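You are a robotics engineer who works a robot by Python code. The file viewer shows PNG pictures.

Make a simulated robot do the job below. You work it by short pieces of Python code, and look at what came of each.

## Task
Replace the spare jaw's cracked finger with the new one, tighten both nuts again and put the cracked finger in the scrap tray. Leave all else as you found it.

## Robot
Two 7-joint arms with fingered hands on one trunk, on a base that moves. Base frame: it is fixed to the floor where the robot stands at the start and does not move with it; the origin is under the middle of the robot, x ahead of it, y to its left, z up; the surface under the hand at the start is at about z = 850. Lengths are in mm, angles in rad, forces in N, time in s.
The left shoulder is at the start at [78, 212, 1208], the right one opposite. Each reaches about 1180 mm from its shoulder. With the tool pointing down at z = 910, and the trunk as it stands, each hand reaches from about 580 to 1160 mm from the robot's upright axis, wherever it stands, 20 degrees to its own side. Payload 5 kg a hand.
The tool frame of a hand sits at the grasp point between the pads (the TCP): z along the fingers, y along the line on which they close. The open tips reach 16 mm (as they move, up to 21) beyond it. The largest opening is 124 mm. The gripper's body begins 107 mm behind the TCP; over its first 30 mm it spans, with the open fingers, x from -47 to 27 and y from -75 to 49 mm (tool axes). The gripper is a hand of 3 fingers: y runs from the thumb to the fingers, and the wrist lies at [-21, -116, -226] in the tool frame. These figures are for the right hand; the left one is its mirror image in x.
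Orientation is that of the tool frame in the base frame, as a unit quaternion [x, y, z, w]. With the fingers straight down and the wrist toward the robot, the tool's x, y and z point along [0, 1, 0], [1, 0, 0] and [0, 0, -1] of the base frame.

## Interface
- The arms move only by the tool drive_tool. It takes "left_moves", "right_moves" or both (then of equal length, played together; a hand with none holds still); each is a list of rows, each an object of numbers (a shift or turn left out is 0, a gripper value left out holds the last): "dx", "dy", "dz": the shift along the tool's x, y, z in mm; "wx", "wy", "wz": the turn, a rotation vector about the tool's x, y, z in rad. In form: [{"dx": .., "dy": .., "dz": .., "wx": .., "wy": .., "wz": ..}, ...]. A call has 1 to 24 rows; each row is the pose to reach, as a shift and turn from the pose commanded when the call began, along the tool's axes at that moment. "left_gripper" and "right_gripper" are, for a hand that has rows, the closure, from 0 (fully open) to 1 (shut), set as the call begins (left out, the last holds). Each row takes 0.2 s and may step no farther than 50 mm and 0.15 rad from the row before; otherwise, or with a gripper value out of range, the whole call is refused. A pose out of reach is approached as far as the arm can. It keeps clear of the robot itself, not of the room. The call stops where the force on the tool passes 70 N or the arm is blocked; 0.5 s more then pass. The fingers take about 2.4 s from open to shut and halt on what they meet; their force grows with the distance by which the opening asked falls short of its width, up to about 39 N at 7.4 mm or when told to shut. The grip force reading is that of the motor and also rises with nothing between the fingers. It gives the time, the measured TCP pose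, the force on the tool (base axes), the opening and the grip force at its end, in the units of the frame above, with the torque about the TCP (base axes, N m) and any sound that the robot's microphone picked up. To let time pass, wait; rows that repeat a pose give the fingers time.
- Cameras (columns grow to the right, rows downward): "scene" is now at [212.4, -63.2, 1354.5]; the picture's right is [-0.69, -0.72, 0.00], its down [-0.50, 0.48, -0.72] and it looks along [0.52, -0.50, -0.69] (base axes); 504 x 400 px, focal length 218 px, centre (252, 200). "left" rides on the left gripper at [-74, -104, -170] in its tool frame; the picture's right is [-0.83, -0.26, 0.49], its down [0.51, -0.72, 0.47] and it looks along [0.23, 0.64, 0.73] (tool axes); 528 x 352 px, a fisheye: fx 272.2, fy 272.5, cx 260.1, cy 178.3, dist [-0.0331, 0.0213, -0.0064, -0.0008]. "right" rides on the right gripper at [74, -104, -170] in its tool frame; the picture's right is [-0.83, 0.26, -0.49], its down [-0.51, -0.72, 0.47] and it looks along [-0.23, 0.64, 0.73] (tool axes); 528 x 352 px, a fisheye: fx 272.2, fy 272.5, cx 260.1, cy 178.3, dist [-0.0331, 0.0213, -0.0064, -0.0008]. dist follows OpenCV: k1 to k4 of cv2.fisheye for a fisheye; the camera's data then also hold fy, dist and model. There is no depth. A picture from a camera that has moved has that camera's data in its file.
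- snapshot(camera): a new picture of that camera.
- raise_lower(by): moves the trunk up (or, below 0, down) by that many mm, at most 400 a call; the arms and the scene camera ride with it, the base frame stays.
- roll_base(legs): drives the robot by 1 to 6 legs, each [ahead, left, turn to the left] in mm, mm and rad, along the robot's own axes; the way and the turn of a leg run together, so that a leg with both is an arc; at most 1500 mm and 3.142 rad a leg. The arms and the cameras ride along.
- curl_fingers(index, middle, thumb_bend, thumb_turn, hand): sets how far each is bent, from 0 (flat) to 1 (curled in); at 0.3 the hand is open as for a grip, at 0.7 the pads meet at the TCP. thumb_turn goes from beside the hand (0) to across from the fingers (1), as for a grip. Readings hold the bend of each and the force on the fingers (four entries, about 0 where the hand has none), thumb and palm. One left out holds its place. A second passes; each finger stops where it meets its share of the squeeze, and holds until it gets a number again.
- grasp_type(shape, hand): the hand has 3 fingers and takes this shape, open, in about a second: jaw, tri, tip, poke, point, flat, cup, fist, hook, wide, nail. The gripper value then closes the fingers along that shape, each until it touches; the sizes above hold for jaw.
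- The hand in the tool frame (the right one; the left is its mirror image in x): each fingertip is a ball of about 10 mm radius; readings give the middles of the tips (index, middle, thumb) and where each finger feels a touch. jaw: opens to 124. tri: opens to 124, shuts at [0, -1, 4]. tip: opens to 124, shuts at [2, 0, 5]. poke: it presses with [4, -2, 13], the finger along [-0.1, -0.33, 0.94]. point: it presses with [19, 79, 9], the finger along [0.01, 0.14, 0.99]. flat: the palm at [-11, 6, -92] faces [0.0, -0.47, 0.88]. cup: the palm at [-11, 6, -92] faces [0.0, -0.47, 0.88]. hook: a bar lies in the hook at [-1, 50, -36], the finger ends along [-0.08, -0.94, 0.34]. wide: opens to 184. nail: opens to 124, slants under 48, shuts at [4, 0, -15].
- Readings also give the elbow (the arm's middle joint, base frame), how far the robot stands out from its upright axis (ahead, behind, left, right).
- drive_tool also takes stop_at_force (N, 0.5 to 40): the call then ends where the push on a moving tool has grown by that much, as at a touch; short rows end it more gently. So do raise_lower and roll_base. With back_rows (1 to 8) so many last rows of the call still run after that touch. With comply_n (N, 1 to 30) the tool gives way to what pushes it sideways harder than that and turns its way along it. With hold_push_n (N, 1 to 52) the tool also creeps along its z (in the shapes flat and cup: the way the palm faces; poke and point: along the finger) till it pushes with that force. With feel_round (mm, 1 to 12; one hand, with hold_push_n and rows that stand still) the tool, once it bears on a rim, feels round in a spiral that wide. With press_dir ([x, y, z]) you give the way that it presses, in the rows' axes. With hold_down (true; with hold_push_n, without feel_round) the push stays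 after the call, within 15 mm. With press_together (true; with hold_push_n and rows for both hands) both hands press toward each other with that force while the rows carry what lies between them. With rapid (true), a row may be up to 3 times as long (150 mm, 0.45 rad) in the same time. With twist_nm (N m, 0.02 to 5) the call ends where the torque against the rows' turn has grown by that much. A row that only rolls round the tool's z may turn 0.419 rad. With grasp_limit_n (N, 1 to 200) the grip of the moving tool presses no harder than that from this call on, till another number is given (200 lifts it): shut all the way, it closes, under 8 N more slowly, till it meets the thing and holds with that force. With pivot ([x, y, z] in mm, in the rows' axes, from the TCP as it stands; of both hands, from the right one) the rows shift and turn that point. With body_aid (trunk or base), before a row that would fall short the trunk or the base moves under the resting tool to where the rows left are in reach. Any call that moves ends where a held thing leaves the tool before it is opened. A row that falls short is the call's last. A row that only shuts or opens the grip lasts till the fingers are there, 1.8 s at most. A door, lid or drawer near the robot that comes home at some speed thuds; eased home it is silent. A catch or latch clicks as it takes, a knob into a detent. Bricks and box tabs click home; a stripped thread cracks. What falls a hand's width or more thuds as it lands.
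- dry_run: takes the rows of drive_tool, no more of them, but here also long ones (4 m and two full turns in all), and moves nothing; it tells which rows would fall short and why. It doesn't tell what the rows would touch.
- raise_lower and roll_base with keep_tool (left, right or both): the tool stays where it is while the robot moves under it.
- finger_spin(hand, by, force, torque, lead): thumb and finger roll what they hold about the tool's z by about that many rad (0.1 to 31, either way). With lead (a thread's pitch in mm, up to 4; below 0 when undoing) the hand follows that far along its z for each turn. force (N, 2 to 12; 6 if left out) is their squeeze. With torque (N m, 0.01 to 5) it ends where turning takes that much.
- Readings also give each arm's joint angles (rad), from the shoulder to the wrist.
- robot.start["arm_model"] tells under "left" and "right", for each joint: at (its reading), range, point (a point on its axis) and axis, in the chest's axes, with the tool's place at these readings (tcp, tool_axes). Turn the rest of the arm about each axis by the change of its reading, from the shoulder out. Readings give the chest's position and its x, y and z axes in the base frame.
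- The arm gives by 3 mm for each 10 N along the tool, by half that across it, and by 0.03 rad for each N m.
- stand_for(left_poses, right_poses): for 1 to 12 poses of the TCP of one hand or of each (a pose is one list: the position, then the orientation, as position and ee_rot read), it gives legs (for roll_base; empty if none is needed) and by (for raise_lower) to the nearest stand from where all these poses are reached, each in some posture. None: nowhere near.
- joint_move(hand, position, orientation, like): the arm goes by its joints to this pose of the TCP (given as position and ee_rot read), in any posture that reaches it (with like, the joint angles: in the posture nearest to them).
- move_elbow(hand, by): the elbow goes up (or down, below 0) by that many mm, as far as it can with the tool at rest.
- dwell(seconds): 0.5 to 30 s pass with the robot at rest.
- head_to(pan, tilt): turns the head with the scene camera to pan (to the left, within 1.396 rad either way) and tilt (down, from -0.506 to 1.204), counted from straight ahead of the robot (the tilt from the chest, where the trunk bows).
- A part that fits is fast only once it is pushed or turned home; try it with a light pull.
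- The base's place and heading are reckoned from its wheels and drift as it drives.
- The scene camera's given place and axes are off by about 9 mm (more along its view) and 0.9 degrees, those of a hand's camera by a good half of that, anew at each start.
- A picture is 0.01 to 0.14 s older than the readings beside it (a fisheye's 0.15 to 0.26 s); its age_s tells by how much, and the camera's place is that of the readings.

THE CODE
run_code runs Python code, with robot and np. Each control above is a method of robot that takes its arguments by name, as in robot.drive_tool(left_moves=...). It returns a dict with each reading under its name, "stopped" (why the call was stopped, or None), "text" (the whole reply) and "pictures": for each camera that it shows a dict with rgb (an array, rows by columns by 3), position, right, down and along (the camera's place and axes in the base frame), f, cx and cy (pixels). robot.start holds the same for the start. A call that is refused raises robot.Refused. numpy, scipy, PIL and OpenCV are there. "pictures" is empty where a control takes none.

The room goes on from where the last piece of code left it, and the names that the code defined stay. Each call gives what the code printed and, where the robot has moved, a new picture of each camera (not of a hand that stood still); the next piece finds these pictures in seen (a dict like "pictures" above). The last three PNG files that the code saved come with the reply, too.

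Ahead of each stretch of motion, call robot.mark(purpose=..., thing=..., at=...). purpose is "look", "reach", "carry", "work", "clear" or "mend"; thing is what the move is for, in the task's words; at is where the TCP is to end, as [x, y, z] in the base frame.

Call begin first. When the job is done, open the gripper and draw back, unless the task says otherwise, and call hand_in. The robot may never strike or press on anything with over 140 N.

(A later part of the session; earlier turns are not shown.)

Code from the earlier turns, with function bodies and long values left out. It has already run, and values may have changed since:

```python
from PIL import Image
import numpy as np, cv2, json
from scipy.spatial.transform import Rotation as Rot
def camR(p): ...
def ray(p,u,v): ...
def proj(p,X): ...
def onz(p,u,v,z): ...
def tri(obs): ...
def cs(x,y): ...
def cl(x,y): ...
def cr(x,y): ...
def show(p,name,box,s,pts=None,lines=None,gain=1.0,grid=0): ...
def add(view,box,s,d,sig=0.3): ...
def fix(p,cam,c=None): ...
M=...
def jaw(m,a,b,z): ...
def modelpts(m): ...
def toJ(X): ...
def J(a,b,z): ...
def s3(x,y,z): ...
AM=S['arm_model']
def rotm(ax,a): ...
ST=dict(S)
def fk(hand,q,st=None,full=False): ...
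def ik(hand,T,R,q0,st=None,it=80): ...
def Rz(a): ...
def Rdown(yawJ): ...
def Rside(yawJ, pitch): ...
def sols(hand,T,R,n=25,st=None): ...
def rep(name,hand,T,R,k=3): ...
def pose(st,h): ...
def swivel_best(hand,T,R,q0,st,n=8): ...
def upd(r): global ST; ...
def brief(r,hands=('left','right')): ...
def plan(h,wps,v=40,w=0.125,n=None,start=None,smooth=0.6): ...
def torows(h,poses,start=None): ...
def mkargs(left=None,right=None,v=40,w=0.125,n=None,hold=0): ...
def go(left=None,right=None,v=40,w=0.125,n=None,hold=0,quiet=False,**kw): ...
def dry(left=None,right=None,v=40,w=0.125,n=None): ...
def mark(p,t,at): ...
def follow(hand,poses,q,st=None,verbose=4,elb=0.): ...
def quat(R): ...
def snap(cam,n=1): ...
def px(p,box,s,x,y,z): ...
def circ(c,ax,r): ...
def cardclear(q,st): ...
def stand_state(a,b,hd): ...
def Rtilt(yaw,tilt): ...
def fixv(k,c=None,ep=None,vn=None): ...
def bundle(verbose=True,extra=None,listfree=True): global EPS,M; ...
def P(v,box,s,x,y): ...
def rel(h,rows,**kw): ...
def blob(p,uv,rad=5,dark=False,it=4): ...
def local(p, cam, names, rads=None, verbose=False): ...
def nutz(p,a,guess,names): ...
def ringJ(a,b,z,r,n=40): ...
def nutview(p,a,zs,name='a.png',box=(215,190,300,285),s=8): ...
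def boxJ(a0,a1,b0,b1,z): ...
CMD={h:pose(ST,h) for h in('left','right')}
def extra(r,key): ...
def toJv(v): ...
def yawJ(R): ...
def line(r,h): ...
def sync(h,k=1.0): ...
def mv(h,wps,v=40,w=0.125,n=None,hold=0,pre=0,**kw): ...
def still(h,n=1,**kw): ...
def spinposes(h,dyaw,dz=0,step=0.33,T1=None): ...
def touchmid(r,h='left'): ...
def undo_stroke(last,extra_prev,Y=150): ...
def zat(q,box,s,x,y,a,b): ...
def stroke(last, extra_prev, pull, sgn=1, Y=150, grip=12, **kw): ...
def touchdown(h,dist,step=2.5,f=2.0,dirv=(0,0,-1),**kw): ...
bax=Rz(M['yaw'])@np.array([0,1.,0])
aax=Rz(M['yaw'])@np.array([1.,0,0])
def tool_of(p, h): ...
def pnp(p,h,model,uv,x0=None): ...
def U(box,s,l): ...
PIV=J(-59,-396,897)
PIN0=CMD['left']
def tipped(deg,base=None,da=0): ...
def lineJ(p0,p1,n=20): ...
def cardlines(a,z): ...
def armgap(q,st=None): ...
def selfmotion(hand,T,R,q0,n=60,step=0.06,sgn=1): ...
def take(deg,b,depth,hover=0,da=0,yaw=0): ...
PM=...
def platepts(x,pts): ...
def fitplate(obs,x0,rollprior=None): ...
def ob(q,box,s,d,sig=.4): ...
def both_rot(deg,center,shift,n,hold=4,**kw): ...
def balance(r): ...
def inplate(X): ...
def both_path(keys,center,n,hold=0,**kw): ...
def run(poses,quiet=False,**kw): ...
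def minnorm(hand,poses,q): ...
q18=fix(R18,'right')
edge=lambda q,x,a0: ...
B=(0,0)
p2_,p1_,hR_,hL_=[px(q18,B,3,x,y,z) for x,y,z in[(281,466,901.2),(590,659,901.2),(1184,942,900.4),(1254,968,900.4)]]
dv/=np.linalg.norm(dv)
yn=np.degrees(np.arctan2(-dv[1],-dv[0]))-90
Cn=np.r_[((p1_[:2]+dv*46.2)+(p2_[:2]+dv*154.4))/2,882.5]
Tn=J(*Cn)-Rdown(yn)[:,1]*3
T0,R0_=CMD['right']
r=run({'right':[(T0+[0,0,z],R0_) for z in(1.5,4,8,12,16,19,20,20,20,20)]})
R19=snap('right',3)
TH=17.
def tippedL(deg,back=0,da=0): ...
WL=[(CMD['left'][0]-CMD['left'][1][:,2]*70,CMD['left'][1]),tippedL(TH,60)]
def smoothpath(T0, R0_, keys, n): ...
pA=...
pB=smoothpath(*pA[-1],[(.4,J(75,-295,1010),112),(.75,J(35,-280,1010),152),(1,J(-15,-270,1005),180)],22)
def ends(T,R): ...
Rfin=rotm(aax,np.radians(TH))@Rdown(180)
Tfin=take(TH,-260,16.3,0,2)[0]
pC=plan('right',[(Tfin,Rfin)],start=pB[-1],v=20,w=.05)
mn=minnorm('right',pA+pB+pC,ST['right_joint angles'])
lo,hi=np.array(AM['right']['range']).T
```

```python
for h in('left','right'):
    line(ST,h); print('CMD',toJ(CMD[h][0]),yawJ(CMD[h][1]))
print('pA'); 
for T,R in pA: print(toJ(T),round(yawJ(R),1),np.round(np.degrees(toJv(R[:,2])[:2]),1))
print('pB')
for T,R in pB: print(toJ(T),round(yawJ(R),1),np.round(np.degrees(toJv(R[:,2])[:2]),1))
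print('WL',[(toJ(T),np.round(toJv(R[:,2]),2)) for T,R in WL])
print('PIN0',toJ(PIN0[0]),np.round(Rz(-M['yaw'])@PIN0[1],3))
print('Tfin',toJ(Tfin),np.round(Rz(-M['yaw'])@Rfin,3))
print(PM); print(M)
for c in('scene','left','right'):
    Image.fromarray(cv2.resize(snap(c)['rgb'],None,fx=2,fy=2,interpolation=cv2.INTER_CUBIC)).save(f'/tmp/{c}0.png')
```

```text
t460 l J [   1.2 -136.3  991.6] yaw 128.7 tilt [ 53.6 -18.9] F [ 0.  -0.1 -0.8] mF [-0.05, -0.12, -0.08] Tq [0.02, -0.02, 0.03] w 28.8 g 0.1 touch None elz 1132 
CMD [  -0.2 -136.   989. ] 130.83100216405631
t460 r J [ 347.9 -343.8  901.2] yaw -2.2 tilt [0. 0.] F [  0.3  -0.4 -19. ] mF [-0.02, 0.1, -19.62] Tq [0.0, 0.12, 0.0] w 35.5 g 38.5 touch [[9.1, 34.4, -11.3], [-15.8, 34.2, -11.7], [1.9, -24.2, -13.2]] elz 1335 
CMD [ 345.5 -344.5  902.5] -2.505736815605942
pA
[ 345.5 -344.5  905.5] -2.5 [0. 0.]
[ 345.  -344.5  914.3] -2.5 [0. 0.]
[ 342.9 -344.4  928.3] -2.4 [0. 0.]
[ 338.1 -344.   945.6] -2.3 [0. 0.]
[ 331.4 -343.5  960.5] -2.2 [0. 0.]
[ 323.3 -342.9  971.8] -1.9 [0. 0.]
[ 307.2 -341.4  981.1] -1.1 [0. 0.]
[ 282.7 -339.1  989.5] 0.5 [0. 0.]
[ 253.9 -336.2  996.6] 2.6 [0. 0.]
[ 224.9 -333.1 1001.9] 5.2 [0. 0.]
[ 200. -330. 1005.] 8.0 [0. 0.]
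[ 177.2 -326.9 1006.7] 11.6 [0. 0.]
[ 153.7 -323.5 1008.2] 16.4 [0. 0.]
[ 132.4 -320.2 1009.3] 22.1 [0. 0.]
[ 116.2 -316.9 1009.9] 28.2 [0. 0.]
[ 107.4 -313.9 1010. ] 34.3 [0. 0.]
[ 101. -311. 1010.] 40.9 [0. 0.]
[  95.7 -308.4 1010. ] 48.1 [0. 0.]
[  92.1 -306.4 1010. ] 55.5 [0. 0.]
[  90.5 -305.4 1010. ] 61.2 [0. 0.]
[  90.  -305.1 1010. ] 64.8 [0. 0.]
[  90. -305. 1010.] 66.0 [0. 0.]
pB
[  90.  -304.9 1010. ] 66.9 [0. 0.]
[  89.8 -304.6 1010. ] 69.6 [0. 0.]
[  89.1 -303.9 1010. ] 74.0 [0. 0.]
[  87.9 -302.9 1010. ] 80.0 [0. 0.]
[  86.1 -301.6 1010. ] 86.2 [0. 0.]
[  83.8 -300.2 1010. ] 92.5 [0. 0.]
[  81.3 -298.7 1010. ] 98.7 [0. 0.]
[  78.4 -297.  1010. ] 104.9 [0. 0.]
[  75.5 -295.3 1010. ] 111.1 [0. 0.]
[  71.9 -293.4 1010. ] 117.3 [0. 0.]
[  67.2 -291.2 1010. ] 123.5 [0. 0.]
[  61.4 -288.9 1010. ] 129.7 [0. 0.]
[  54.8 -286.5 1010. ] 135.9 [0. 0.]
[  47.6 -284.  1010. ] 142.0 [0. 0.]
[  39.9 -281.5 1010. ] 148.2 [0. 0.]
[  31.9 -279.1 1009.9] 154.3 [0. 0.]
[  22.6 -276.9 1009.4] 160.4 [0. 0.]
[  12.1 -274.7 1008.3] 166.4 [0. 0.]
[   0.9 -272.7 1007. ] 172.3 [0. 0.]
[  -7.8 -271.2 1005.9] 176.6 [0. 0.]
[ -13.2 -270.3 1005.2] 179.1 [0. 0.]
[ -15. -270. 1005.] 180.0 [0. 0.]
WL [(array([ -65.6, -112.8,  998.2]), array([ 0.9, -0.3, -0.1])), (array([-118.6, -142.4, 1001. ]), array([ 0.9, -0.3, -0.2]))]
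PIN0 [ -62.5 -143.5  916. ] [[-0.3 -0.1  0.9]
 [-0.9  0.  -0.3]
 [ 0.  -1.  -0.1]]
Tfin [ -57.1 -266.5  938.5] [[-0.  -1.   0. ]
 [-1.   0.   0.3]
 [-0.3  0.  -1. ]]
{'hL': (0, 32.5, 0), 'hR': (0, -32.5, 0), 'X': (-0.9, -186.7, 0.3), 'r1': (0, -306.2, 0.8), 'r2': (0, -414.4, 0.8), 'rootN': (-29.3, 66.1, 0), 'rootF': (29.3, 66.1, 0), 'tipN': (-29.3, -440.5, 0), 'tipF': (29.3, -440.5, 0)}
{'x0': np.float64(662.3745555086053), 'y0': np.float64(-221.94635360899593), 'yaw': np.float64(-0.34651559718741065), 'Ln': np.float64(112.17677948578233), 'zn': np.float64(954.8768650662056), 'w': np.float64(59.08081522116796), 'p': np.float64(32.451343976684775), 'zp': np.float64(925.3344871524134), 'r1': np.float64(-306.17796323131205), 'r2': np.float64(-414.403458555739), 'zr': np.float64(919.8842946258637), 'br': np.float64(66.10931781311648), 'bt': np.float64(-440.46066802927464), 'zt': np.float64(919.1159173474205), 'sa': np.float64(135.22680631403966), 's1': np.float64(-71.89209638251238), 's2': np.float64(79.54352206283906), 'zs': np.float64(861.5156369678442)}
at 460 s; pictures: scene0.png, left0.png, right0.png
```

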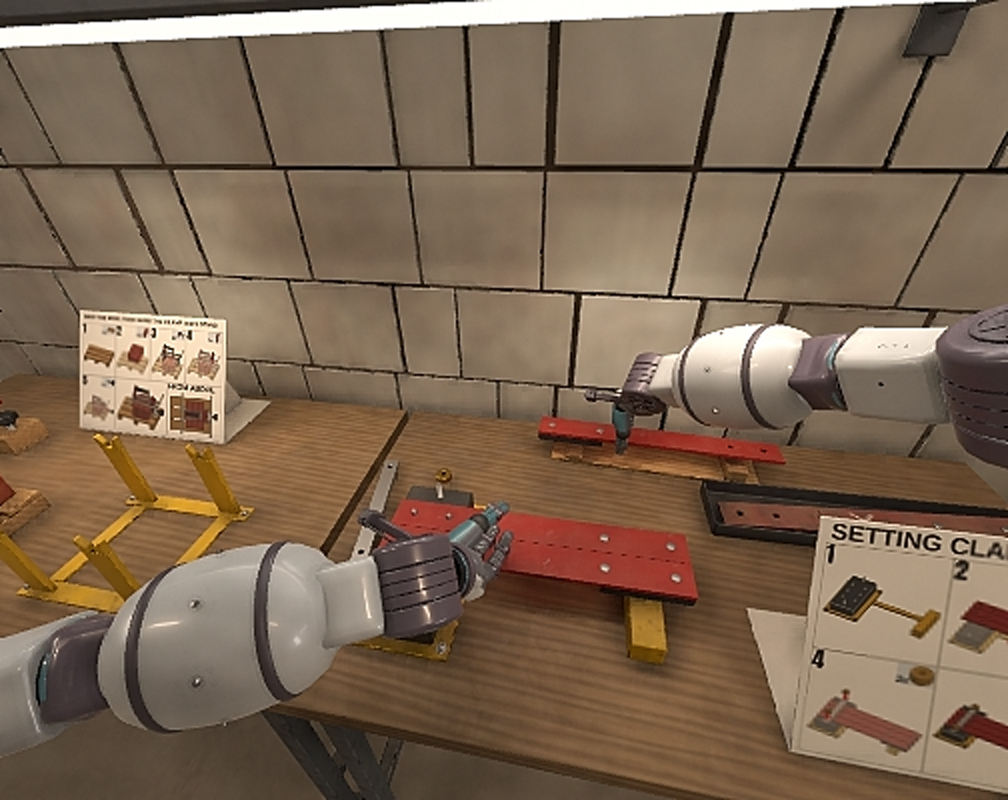

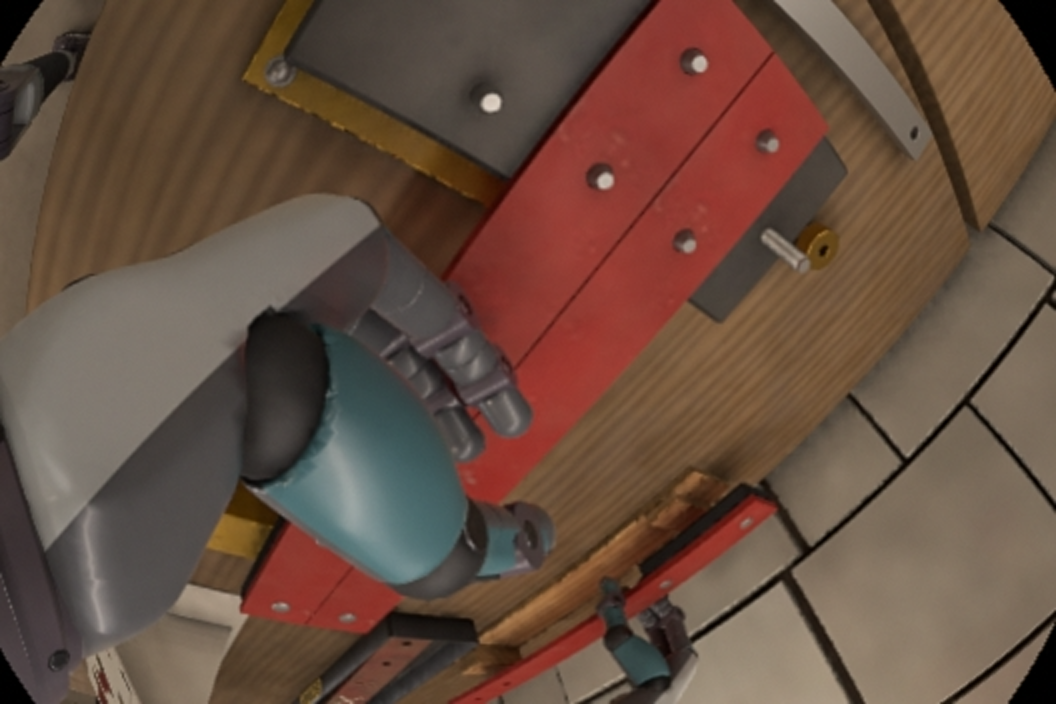

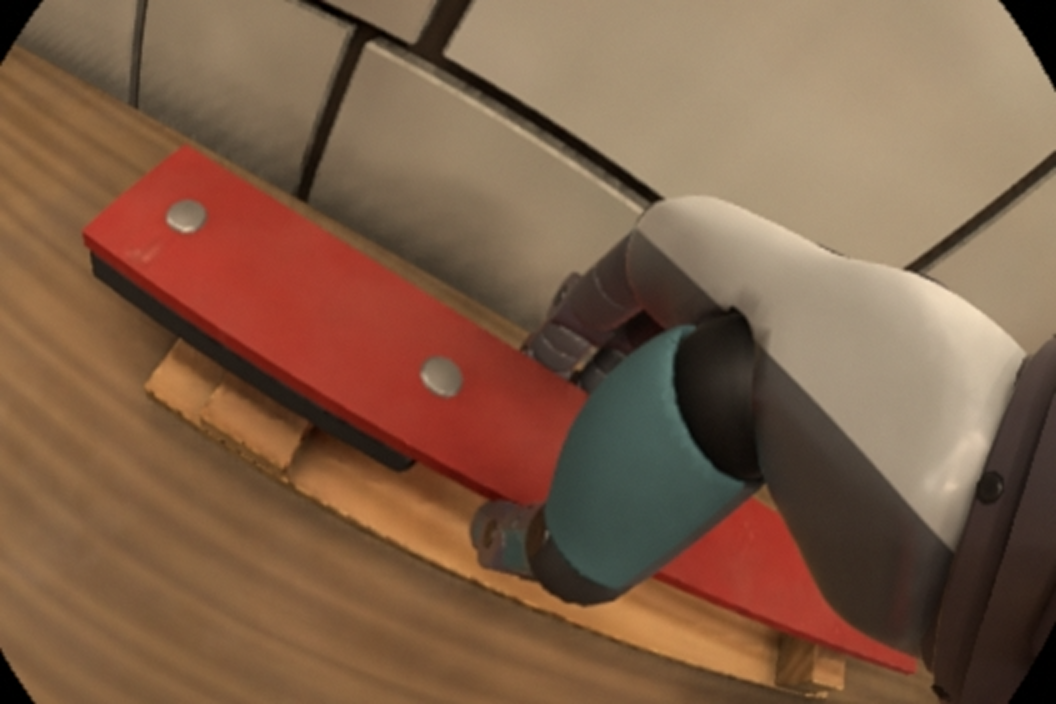

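```python
mark('carry','new finger',pB[-1][0])
r=run({'left':plan('left',WL,n=22,start=CMD['left']),'right':pA})
print(r['right_joints'] if 'right_joints' in r else [k for k in r.keys()])
ok=(not r['stopped']) and toJv(r['right_ft_force'])[2]<-15 and r['right_elbow'][2]>1200
print(ok)
if ok:
    r=run({'right':pB+[pB[-1]]*2})
    print(r['text'])
```

```text
t465 l J [-117.4 -141.3 1002.6] yaw 106.8 tilt [ 53.5 -17. ] F [ 0.9  0.  -0.2]  Tq [0.04, 0.0, -0.02] w 28.8 g 0.0 touch None elz 1118 
t465 r J [  90.8 -304.6 1006.7] yaw 66.3 tilt [ 0.2 -0.5] F [ -0.4   0.4 -19.1]  Tq [-0.11, 0.0, 0.02] w 35.0 g 38.3 touch [[10.0, 33.9, -11.3], [-15.4, 34.0, -11.6], [0.2, -23.9, -13.6]] elz 1396 
['stopped', 'text', 't', 'left_position', 'left_ee_rot', 'left_ft_force', 'left_wrist_torque', 'left_width', 'left_grasp_force', 'left_shape', 'left_bend', 'left_finger forces', 'left_fingertips', 'left_joint angles', 'left_elbow', 'right_position', 'right_ee_rot', 'right_ft_force', 'right_wrist_torque', 'right_width', 'right_grasp_force', 'right_shape', 'right_bend', 'right_finger forces', 'right_fingertips', 'right_touch', 'right_joint angles', 'right_elbow', "left joints allow a turn about the tool's z of", "right joints allow a turn about the tool's z of", 'trunk travel left (down, up)', 'robot x, y, heading', 'stands out', 'chest position', 'chest axes', 'head pan, tilt', 'pictures']
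True
t470 r J [ -13.2 -270.4 1001.5] yaw -179.9 tilt [0.1 0.1] F [  0.1  -0.3 -19.5] mF [0.11, -0.12, -19.61] Tq [0.04, -0.1, 0.0] w 35.0 g 38.1 touch [[10.5, 33.6, -11.5], [-14.5, 33.8, -12.1], [-0.2, -24.1, -13.8]] elz 1345 
t: 469.8
left_position: [504.1, -315.3, 1002.7]
left_ee_rot: [-0.241, 0.736, -0.522, 0.357]
left_ft_force: [-0.6, -0.2, -1.0]
left_mean force: [-0.44, 0.01, 0.13]
left_wrist_torque: [-0.02, 0.0, 0.02]
left_width: 28.8
left_grasp_force: 0.1
left_shape: jaw
left_bend: [0.6, 0.6, 0.61, 1.0]
left_finger forces: [0.1, 0.0, 0.0, 0.1, 0.0, 0.0]
left_fingertips: [[-8.5, 24.1, 4.9], [15.8, 24.8, 5.2], [0.3, -26.1, 4.3]]
left_joint angles: [1.07, 0.716, -1.51, 2.426, 0.188, -1.497, -2.236]
left_elbow: [358.0, 204.5, 1120.6]
right_position: [558.1, -471.8, 1001.5]
right_ee_rot: [-0.575, 0.818, 0.0, 0.001]
right_ft_force: [0.0, -0.3, -19.5]
right_mean force: [0.06, -0.15, -19.61]
right_wrist_torque: [0.0, -0.11, 0.0]
right_width: 35.0
right_grasp_force: 38.1
right_shape: jaw
right_bend: [0.58, 0.63, 0.6, 1.0]
right_finger forces: [28.9, 12.2, 0.1, 0.0, 38.1, 0.0]
right_fingertips: [[9.2, 29.3, 3.7], [-15.0, 23.0, 2.5], [0.1, -23.5, 1.8]]
right_touch: [[10.5, 33.6, -11.5], [-14.5, 33.8, -12.1], [-0.2, -24.1, -13.8]]
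right_joint angles: [1.735, 0.691, -1.817, 1.627, 2.128, -1.571, -2.019]
right_elbow: [364.5, -789.8, 1344.9]
right joints allow a turn about the tool's z of: [4.538, -1.396]
trunk travel left (down, up): [-545.0, 18.0]
robot x, y, heading: [-6.2, -268.4, -0.089]
stands out: [759.0, 260.0, 576.0, 580.0]
chest position: [-0.1, -265.7, 1367.4]
chest axes: [[0.9778, -0.0841, -0.1921], [0.0857, 0.9963, 0.0004], [0.1913, -0.0168, 0.9814]]
head pan, tilt: [-0.079, 0.6]
at 470 s; pictures: scene, right, left
```

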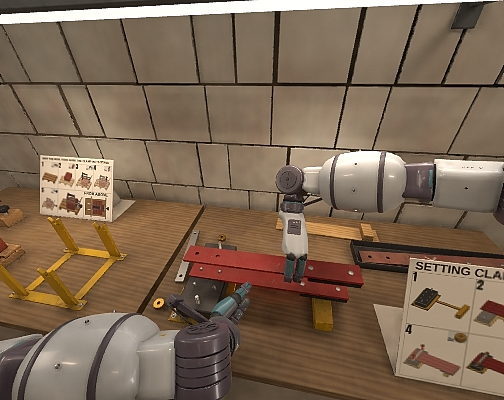

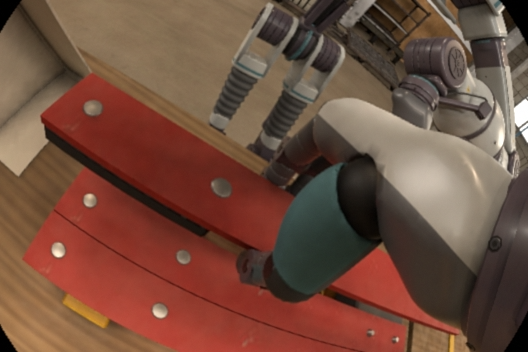

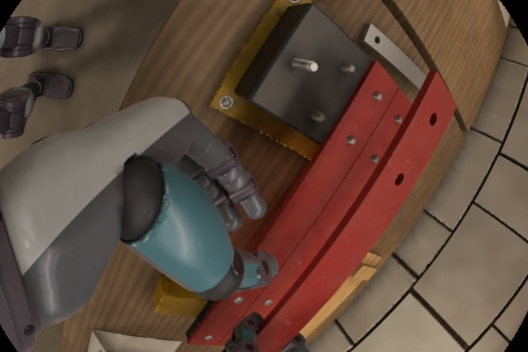

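```python
qs=fix(snap('scene',4),'scene'); ql=fix(snap('left',3),'left'); qr=fix(snap('right',3),'right')
Tn,Rn=pose(ST,'right'); tj=toJ(Tn)
x0=np.array([tj[0]-4,tj[1]+260,tj[2]+20.3,0,0,0])
def pp(q,x): return proj(q,platepts(x,list(PM.values())))
print({k:np.round(v,1).tolist() for k,v in zip(PM,pp(ql,x0))})
print({k:np.round(v,1).tolist() for k,v in zip(PM,pp(qr,x0))})
print({k:np.round(v,1).tolist() for k,v in zip(PM,pp(qs,x0))})
mp=modelpts(M)
bl=(280,20,480,220); br_=(20,50,270,330); bs=(170,230,380,320)
_=show(ql,'/tmp/a.png',bl,5,pts=np.r_[pp(ql,x0),proj(ql,np.array(list(mp.values())))],gain=1.3)
_=show(qr,'/tmp/b.png',br_,4,pts=np.r_[pp(qr,x0),proj(qr,np.array(list(mp.values())))],gain=1.3)
_=show(qs,'/tmp/c.png',bs,6,pts=pp(qs,x0),gain=1.3)
```

```text
{'hL': [434.8, 122.3], 'hR': [401.1, 180.2], 'X': [307.6, 303.2], 'r1': [251.1, 361.4], 'r2': [215.1, 392.6], 'rootN': [439.6, 75.9], 'rootF': [456.4, 110.1], 'tipN': [191.2, 398.9], 'tipF': [223.9, 396.2]}
{'hL': [449.6, 314.8], 'hR': [429.3, 305.2], 'X': [344.2, 260.9], 'r1': [216.7, 190.3], 'r2': [89.1, 110.8], 'rootN': [457.6, 300.1], 'rootF': [457.8, 338.1], 'tipN': [90.0, 74.9], 'tipF': [37.7, 120.4]}
{'hL': [197.5, 252.2], 'hR': [217.6, 254.8], 'X': [267.9, 261.6], 'r1': [309.6, 266.7], 'r2': [349.6, 271.9], 'rootN': [183.2, 258.0], 'rootF': [191.1, 244.1], 'tipN': [361.9, 282.5], 'tipF': [357.1, 265.0]}
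at 470 s; pictures: a.png, b.png, c.png
```

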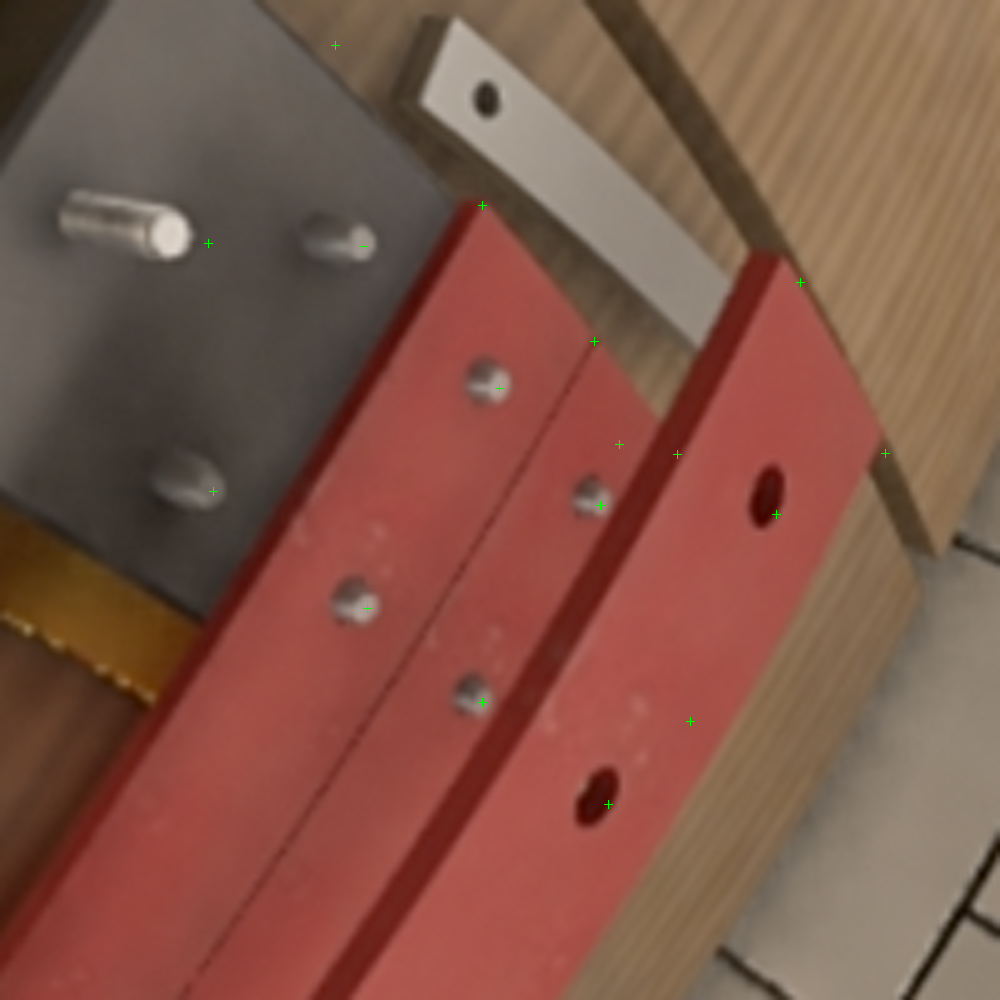

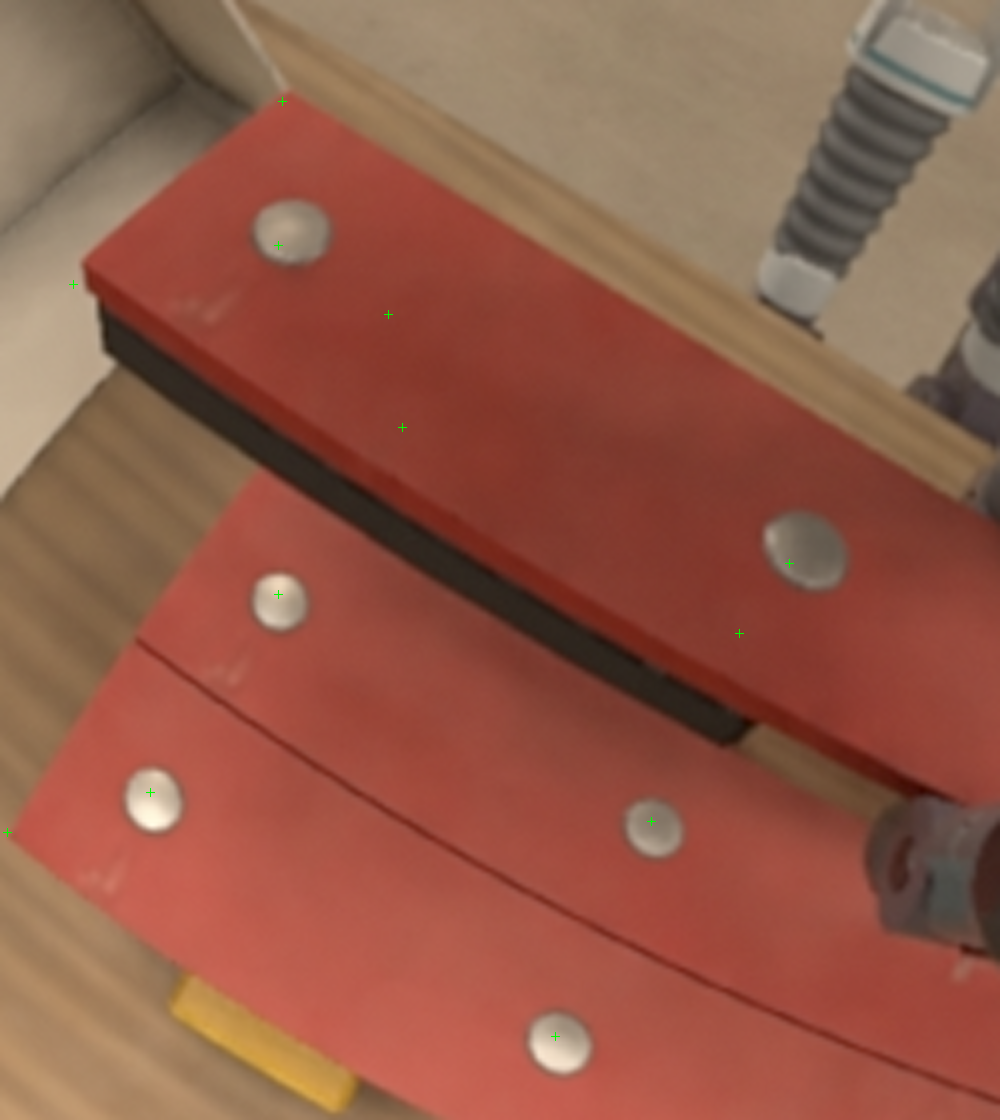

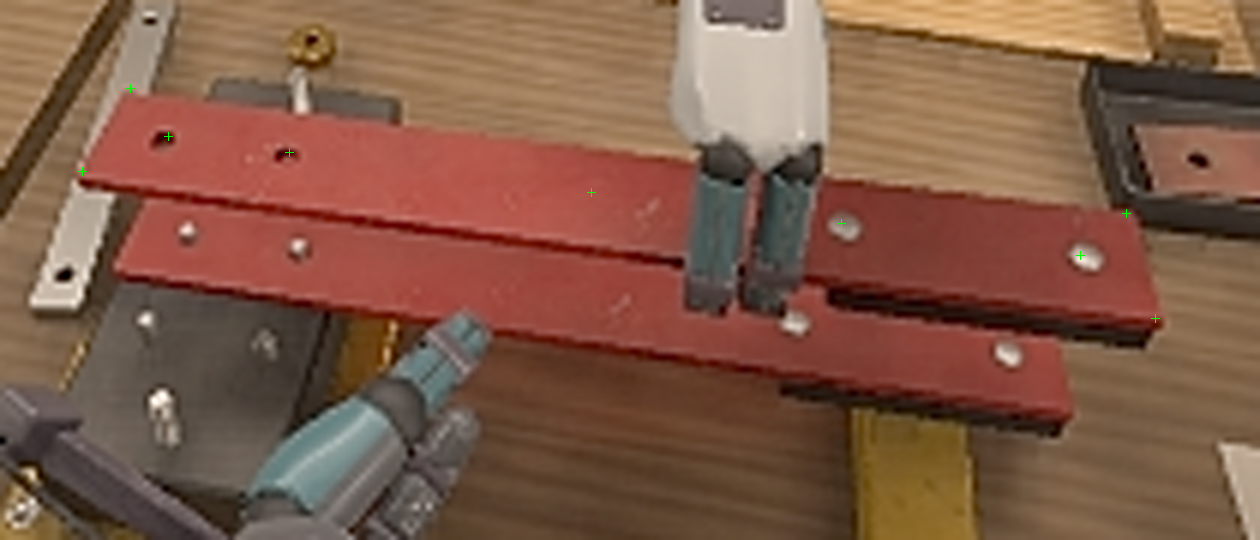

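```python
def shift(d,dx,dy): return {k:(x-dx,y-dy) for k,(x,y) in d.items()}
O=ob(ql,bl,5,shift({'hL':(767,496),'hR':(597,796),'rootN':(780,255),'rootF':(882,437)},-2,-3.5),.5)+ob(qr,br_,4,shift({'r1':(805,550),'r2':(291,232),'tipN':(288,91),'tipF':(83,262)},3,7),1.0)+ob(qs,bs,6,{'hL':(163,138),'hR':(286,155),'r1':(845,227),'r2':(1086,257),'tipN':(1161,320)},.6)
xp=fitplate(O,x0)
print('TCP in plate',inplate(Tn),'CMD',toJ(CMD['right'][0]),yawJ(CMD['right'][1]))
Rp=Rz(M['yaw'])@Rot.from_rotvec(xp[3:]).as_matrix()
print('tool axes in plate',np.round(Rp.T@Rn,4).tolist())
print('fingertips in plate',[inplate(Tn+Rn@np.array(t)) for t in ST['right_fingertips']])
print('r2',toJ(platepts(xp,[PM['r2']])[0]))
```

```text
plate at holes [ -23.4  -10.8 1022.8] rot deg [-0.3, -2.93, 0.5] res [('hL', [-0.1, 0.1]), ('hR', [0.1, -0.3]), ('rootN', [0.2, 0.5]), ('rootF', [0.1, -0.2]), ('r1', [-0.4, -0.9]), ('r2', [-0.3, -0.5]), ('tipN', [0.7, 0.7]), ('tipF', [-0.4, 0.1]), ('hL', [0.1, 1.0]), ('hR', [-0.0, 0.7]), ('r1', [-0.4, -0.2]), ('r2', [-0.3, -0.4]), ('tipN', [-0.4, 0.1])]
TCP in plate [   6.8 -259.5  -23.1] CMD [ -15. -270. 1005.] 180.0
tool axes in plate [[-0.0078, -0.9987, -0.0499], [-0.9999, 0.0074, 0.0071], [-0.0068, 0.05, -0.9987]]
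fingertips in plate [array([ -22.8, -268.5,  -25.4]), array([ -16.2, -244.3,  -24.4]), array([  30.1, -259.8,  -26.1])]
r2 [ -19.9 -425.2 1025.9]
at 470 s; pictures: none, as the robot has not moved
```

```python
Pp=J(*xp[:3]); 
Th_p=Rp.T@(Tn-Pp); Rh_p=Rp.T@Rn      # hand in plate frame
OFFR=CMD['right'][0]-Tn; print(toJv(OFFR))
def plate_goal(deg,da=0,db=0,dz=0):
    Q=rotm(aax,np.radians(deg)); return PIV+Q@(J(-59.1,0,919.1)-PIV)+aax*da+bax*db+np.array([0,0,dz]), Q@Rz(M['yaw'])
def hand_for(deg,da=0,db=0,dz=0):
    P,R=plate_goal(deg,da,db,dz); return P+R@Th_p+OFFR, R@Rh_p
TH=18
W=[hand_for(3,20,-8,92),hand_for(10,-1,-3,62),hand_for(15,-5,0,40),hand_for(TH,-5,0,12)]
pC=plan('right',W,n=16,start=CMD['right'])
for T,R in pC:
    Rq=R@Rh_p.T; Pq=T-OFFR-Rq@Th_p
    f=lambda v: toJ(Pq+Rq@np.array(v))
    print(toJ(T),'pad far tip',f([29.5,-440,-22]),'near edge@-144',f([-29.5,-144,-4]),'thumb',f([30,-260,-26]))
d=robot.dry_run(right_moves=torows('right',pC,CMD['right'])); print(d['text'])
```

```text
[-1.8  0.4  3.5]
[ -17.  -269.7 1004.3] pad far tip [   8.7 -450.4 1003.1] near edge@-144 [ -53.1 -154.8 1018.2] thumb [   8.1 -270.4  999. ]
[ -22.5 -268.9 1002.5] pad far tip [   2.9 -449.7  997.9] near edge@-144 [ -58.1 -154.3 1018.9] thumb [   2.6 -269.7  996.8]
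[ -27.9 -268.1 1000.3] pad far tip [  -3.  -448.9  992. ] near edge@-144 [ -63.  -153.8 1019.4] thumb [  -2.9 -268.9  994.3]
[ -32.7 -267.4  997.9] pad far tip [  -8.2 -448.1  985.8] near edge@-144 [ -67.2 -153.5 1019.6] thumb [  -7.7 -268.1  991.5]
[ -37.6 -266.7  995.5] pad far tip [ -13.1 -447.1  979. ] near edge@-144 [ -72.1 -153.4 1020. ] thumb [ -12.6 -267.3  989. ]
[ -42.3 -266.   993. ] pad far tip [ -17.8 -446.   972.1] near edge@-144 [ -76.8 -153.4 1020.3] thumb [ -17.3 -266.6  986.6]
[ -46.2 -265.4  990.4] pad far tip [ -21.7 -445.   965.2] near edge@-144 [ -80.7 -153.6 1020.5] thumb [ -21.2 -265.9  984. ]
[ -49.5 -264.9  987.6] pad far tip [ -24.9 -443.9  958. ] near edge@-144 [ -83.9 -154.  1020.4] thumb [ -24.4 -265.3  981.2]
[ -52.4 -264.5  984.9] pad far tip [ -27.9 -442.8  950.9] near edge@-144 [ -86.9 -154.5 1020.4] thumb [ -27.4 -264.8  978.4]
[ -54.6 -264.2  981.5] pad far tip [ -30.1 -441.7  943.3] near edge@-144 [ -89.1 -155.2 1019.7] thumb [ -29.6 -264.5  975.1]
[ -56.4 -264.1  977.7] pad far tip [ -31.9 -440.7  935.1] near edge@-144 [ -90.9 -156.1 1018.6] thumb [ -31.4 -264.3  971.3]
[ -57.7 -264.2  972.9] pad far tip [ -33.2 -439.8  926. ] near edge@-144 [ -92.2 -157.4 1016.4] thumb [ -32.7 -264.4  966.5]
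[ -58.6 -264.3  968.8] pad far tip [ -34.1 -438.9  918.1] near edge@-144 [ -93.1 -158.5 1014.6] thumb [ -33.6 -264.4  962.4]
[ -59.1 -264.6  963.4] pad far tip [ -34.6 -438.2  909.4] near edge@-144 [ -93.6 -159.8 1011.3] thumb [ -34.1 -264.6  957. ]
[ -59.1 -265.2  956.3] pad far tip [ -34.6 -438.   899.2] near edge@-144 [ -93.6 -161.3 1006. ] thumb [ -34.1 -265.2  949.9]
[ -59.1 -265.5  953.7] pad far tip [ -34.6 -437.9  895.5] near edge@-144 [ -93.6 -161.9 1004.1] thumb [ -34.1 -265.5  947.3]
every row is in reach
right fingertips at the last pose, as now bent (base frame): [[488.0, -450.0, 945.0], [501.0, -431.0, 953.0], [541.0, -460.0, 947.0]]
at 470 s; pictures: scene
```

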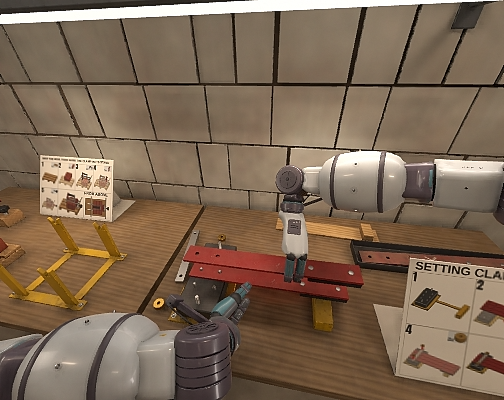

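```python
W=[hand_for(3,16,-8,92),hand_for(9,-4,-3,68),hand_for(15,-5.5,0,40),hand_for(TH,-5,0,12)]
pC=plan('right',W,n=16,start=CMD['right'])
qq=follow('right',pC,ST['right_joint angles'],verbose=5); g=[round(armgap(q)) for q in qq]; print(g)
if min(g)>25:
    mark('carry','new finger',hand_for(TH)[0])
    r=run({'right':pC+[pC[-1]]*2}); print(r['right_joint angles'],armgap(np.array(r['right_joint angles'])))
```

```text
0 True [1.72, 0.7, -1.79, 1.63, 2.12, -1.58, -2.01] mg 0.42 [ -87.2 -636.7 1338.2]
5 True [1.62, 0.76, -1.68, 1.7, 2.12, -1.56, -2.03] mg 0.45 [-101.4 -663.1 1304.6]
10 True [1.51, 0.81, -1.58, 1.74, 2.09, -1.51, -2.09] mg 0.50 [-119.2 -688.3 1273.9]
15 True [1.4, 0.84, -1.49, 1.73, 2.06, -1.49, -2.18] mg 0.52 [-134.8 -702.1 1243.7]
[136, 129, 121, 114, 107, 100, 93, 86, 79, 71, 64, 56, 48, 41, 32, 28]
t474 r J [ -56.9 -265.5  949.9] yaw -179.4 tilt [-2.8 18. ] F [ -0.3   0.2 -20.4] mF [0.17, -0.29, -19.44] Tq [0.1, -0.13, -0.04] w 35.4 g 37.7 touch [[9.5, 32.7, -12.6], [-15.4, 32.7, -11.9], [2.0, -24.0, -19.8]] elz 1298 
[1.59, 0.829, -1.752, 1.728, 2.171, -1.37, -2.25] 53.46913732188513
at 474 s; pictures: scene, right
```

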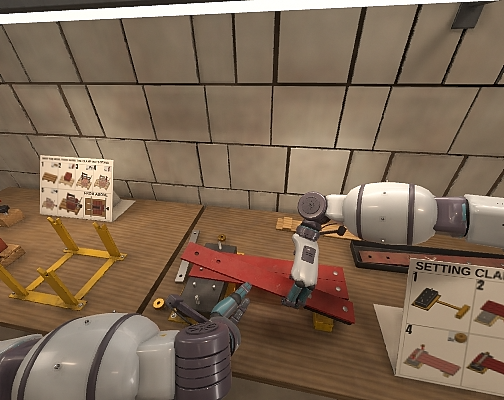

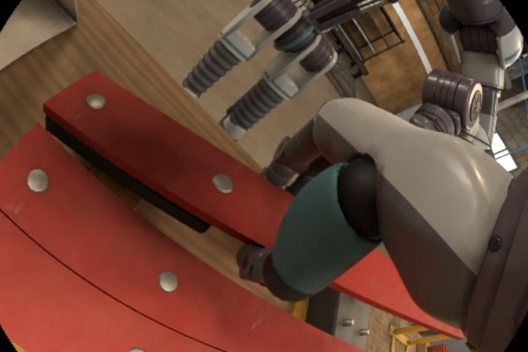

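```python
qs=fix(snap('scene',4),'scene'); ql=fix(snap('left',3),'left'); qr=fix(snap('right',3),'right')
Tn,Rn=pose(ST,'right')
Rq=Rn@Rh_p.T; Pq=Tn-Rq@Th_p
x0=np.r_[toJ(Pq),Rot.from_matrix(Rz(-M['yaw'])@Rq).as_rotvec()]; print(x0[:3],np.degrees(x0[3:]))
print(ST['right_fingertips'],ST['right_finger forces'],ST['right_bend'])
bl=(260,60,528,352); br_=(20,50,290,330); bs=(170,230,380,340)
_=show(ql,'/tmp/a.png',bl,4,pts=np.r_[pp(ql,x0),proj(ql,np.array(list(mp.values())))],gain=1.3)
_=show(qr,'/tmp/b.png',br_,4,pts=np.r_[pp(qr,x0),proj(qr,np.array(list(mp.values())))],gain=1.3)
_=show(qs,'/tmp/c.png',bs,6,pts=pp(qs,x0),gain=1.3)
```

```text
[ -64.3  -25.6 1051.6] [17.9 -0.1  0.1]
[[9.2, 29.3, 3.7], [-14.9, 22.5, 2.3], [1.7, -19.9, -0.1]] [29.5, 11.1, 0.0, 0.0, 39.0, 0.1] [0.59, 0.64, 0.58, 1.0]
at 474 s; pictures: a.png, b.png, c.png
```

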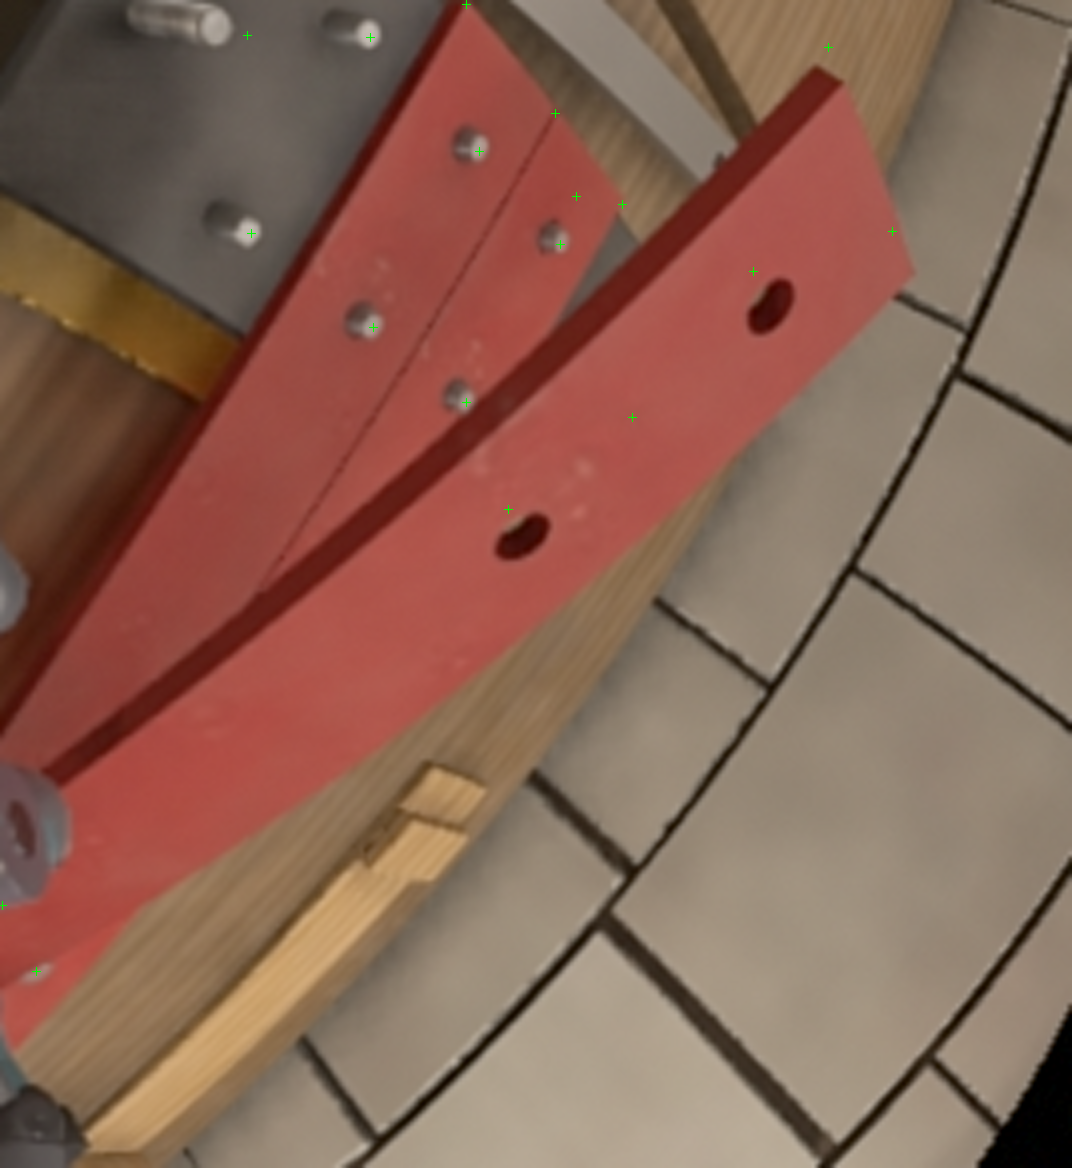

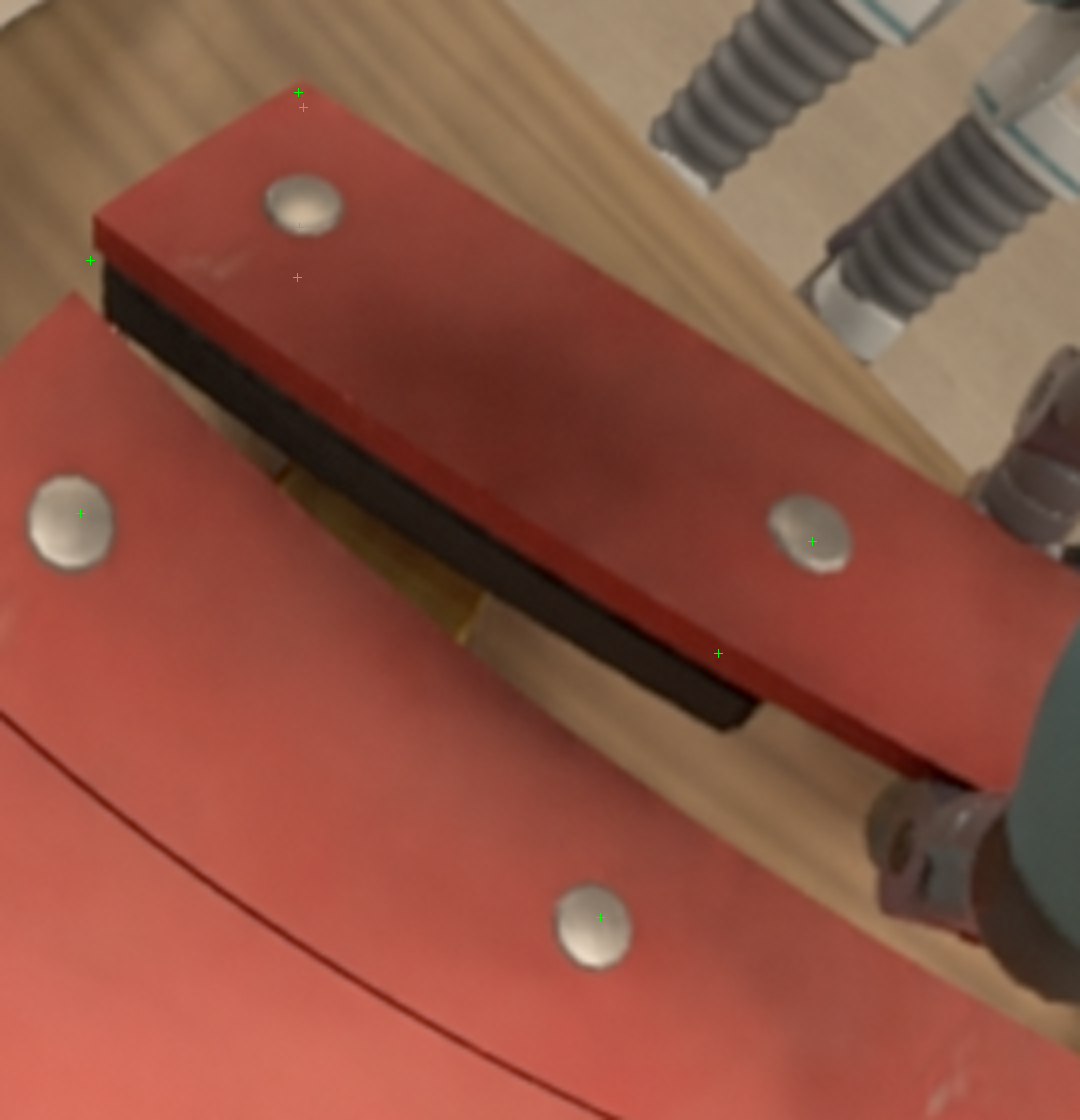

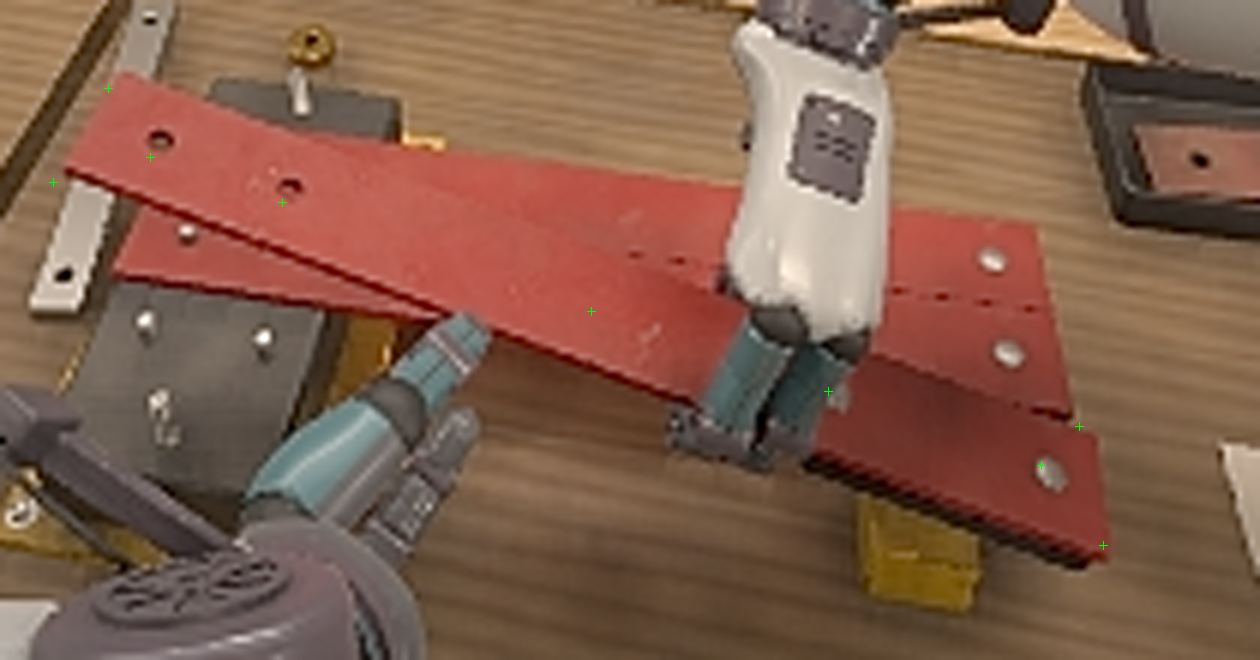

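```python
O=ob(ql,bl,4,shift({'hL':(771,306),'hR':(523,536),'rootN':(843,82),'rootF':(915,271)},-2,-3),.5)+ob(qr,br_,4,shift({'r1':(810,533),'r2':(304,205),'tipN':(302,81),'tipF':(95,216)},-6,6),1.0)+ob(qs,bs,6,{'hL':(160,140),'hR':(290,188),'r2':(1050,472),'tipN':(1108,553),'rootN':(66,168),'rootF':(120,72)},.6)
xp=fitplate(O,x0)
Rp=Rz(M['yaw'])@Rot.from_rotvec(xp[3:]).as_matrix()
print('TCP in plate',inplate(Tn))
print('tool axes in plate',np.round(Rp.T@Rn,4).tolist())
print('plate axes',np.round(Rot.from_rotvec(xp[3:]).as_matrix(),4).tolist())
for n,v in dict(r2=PM['r2'],tipF=PM['tipF'],padF=(29.5,-396,-22),padN=(-29.5,-396,-22),root=(0,66,0),pinch=(0,-144,-4)).items(): print(n,toJ(platepts(xp,[v])[0]))
print('fingertips',[toJ(Tn+Rn@np.array(t)) for t in ST['right_fingertips']])
```

```text
plate at holes [ -58.4  -28.1 1055.5] rot deg [17.91, -5.03, -2.0] res [('hL', [-0.0, -0.1]), ('hR', [0.2, -0.0]), ('rootN', [0.1, -0.3]), ('rootF', [-0.6, 0.6]), ('r1', [0.5, -1.6]), ('r2', [-0.4, -0.3]), ('tipN', [0.4, 0.5]), ('tipF', [-0.6, 0.8]), ('hL', [-0.1, 0.1]), ('hR', [-0.1, 0.1]), ('r2', [-0.3, -0.4]), ('tipN', [-0.1, 0.1]), ('rootN', [-0.6, -0.3]), ('rootF', [-0.1, -0.6])]
TCP in plate [   4.3 -258.3  -27.8]
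tool axes in plate [[0.0147, -0.9901, -0.1395], [-0.9999, -0.0154, 0.0044], [-0.0065, 0.1394, -0.9902]]
plate axes [[0.9956, 0.0206, -0.0916], [-0.0478, 0.951, -0.3055], [0.0808, 0.3085, 0.9478]]
r2 [ -67.  -422.5  928.4]
tipF [ -38.3 -448.4  922. ]
padF [ -35.2 -399.4  914.9]
padN [ -93.9 -396.6  910.1]
root [ -57.    34.6 1075.9]
pinch [ -61.  -163.9 1007.3]
fingertips [array([ -86.4, -273.3,  944.9]), array([ -79.4, -250.8,  953.5]), array([ -37. , -266.9,  948.5])]
at 474 s; pictures: none, as the robot has not moved
```

```python
Pp=J(*xp[:3]); Th_p=Rp.T@(Tn-Pp); Rh_p=Rp.T@Rn
OFFR=CMD['right'][0]-Tn; OFFRot=CMD['right'][1]@Rn.T; print(toJv(OFFR),np.degrees(toJv(Rot.from_matrix(OFFRot).as_rotvec())))
def plate_goal(deg,da=0,db=0,dz=0,roll=-4.0):
    Q=rotm(aax,np.radians(deg)); Q0=rotm(bax,np.radians(roll)); E=J(-59.1-29,-396,897)
    P=E+Q0@(J(-59.1,0,919.1)-E)
    return PIV+Q@(P-PIV)+aax*da+bax*db+np.array([0,0,dz]), Q@Q0@Rz(M['yaw'])
def hand_for(deg,da=0,db=0,dz=0):
    P,R=plate_goal(deg,da,db,dz); return P+R@Th_p+OFFR, OFFRot@R@Rh_p
TH=19.5
g1=hand_for(TH,-1.6,1,4); print(toJ(g1[0]),yawJ(g1[1]),np.degrees(toJv(g1[1][:,2])[:2]))
mark('carry','new finger',hand_for(TH,-1.6,1,0)[0])
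p=plan('right',[g1],n=4,start=CMD['right'])
p+=[(g1[0]+[0,0,-dz],g1[1]) for dz in(1.5,3,4.5,5.5,5.5,5.5)]
r=run({'right':p}); print(r['right_fingertips'])
```

```text
[-2.2 -0.   3.8] [ 0.1  0.1 -0.1]
[ -58.3 -264.1  947.7] -177.91077638072983 [-4.1 19.4]
t476 r J [ -56.3 -264.3  939.7] yaw -178.1 tilt [-4.  19.1] F [ -0.1   0.3 -20.4] mF [-0.03, 0.03, -19.34] Tq [0.05, -0.09, -0.01] w 35.4 g 38.3 touch [[10.4, 32.9, -13.2], [-15.1, 33.0, -12.0], [1.8, -23.6, -20.9]] elz 1288 
[[9.2, 29.3, 3.7], [-14.9, 22.5, 2.3], [1.7, -19.9, -0.1]]
at 476 s; pictures: scene, right
```

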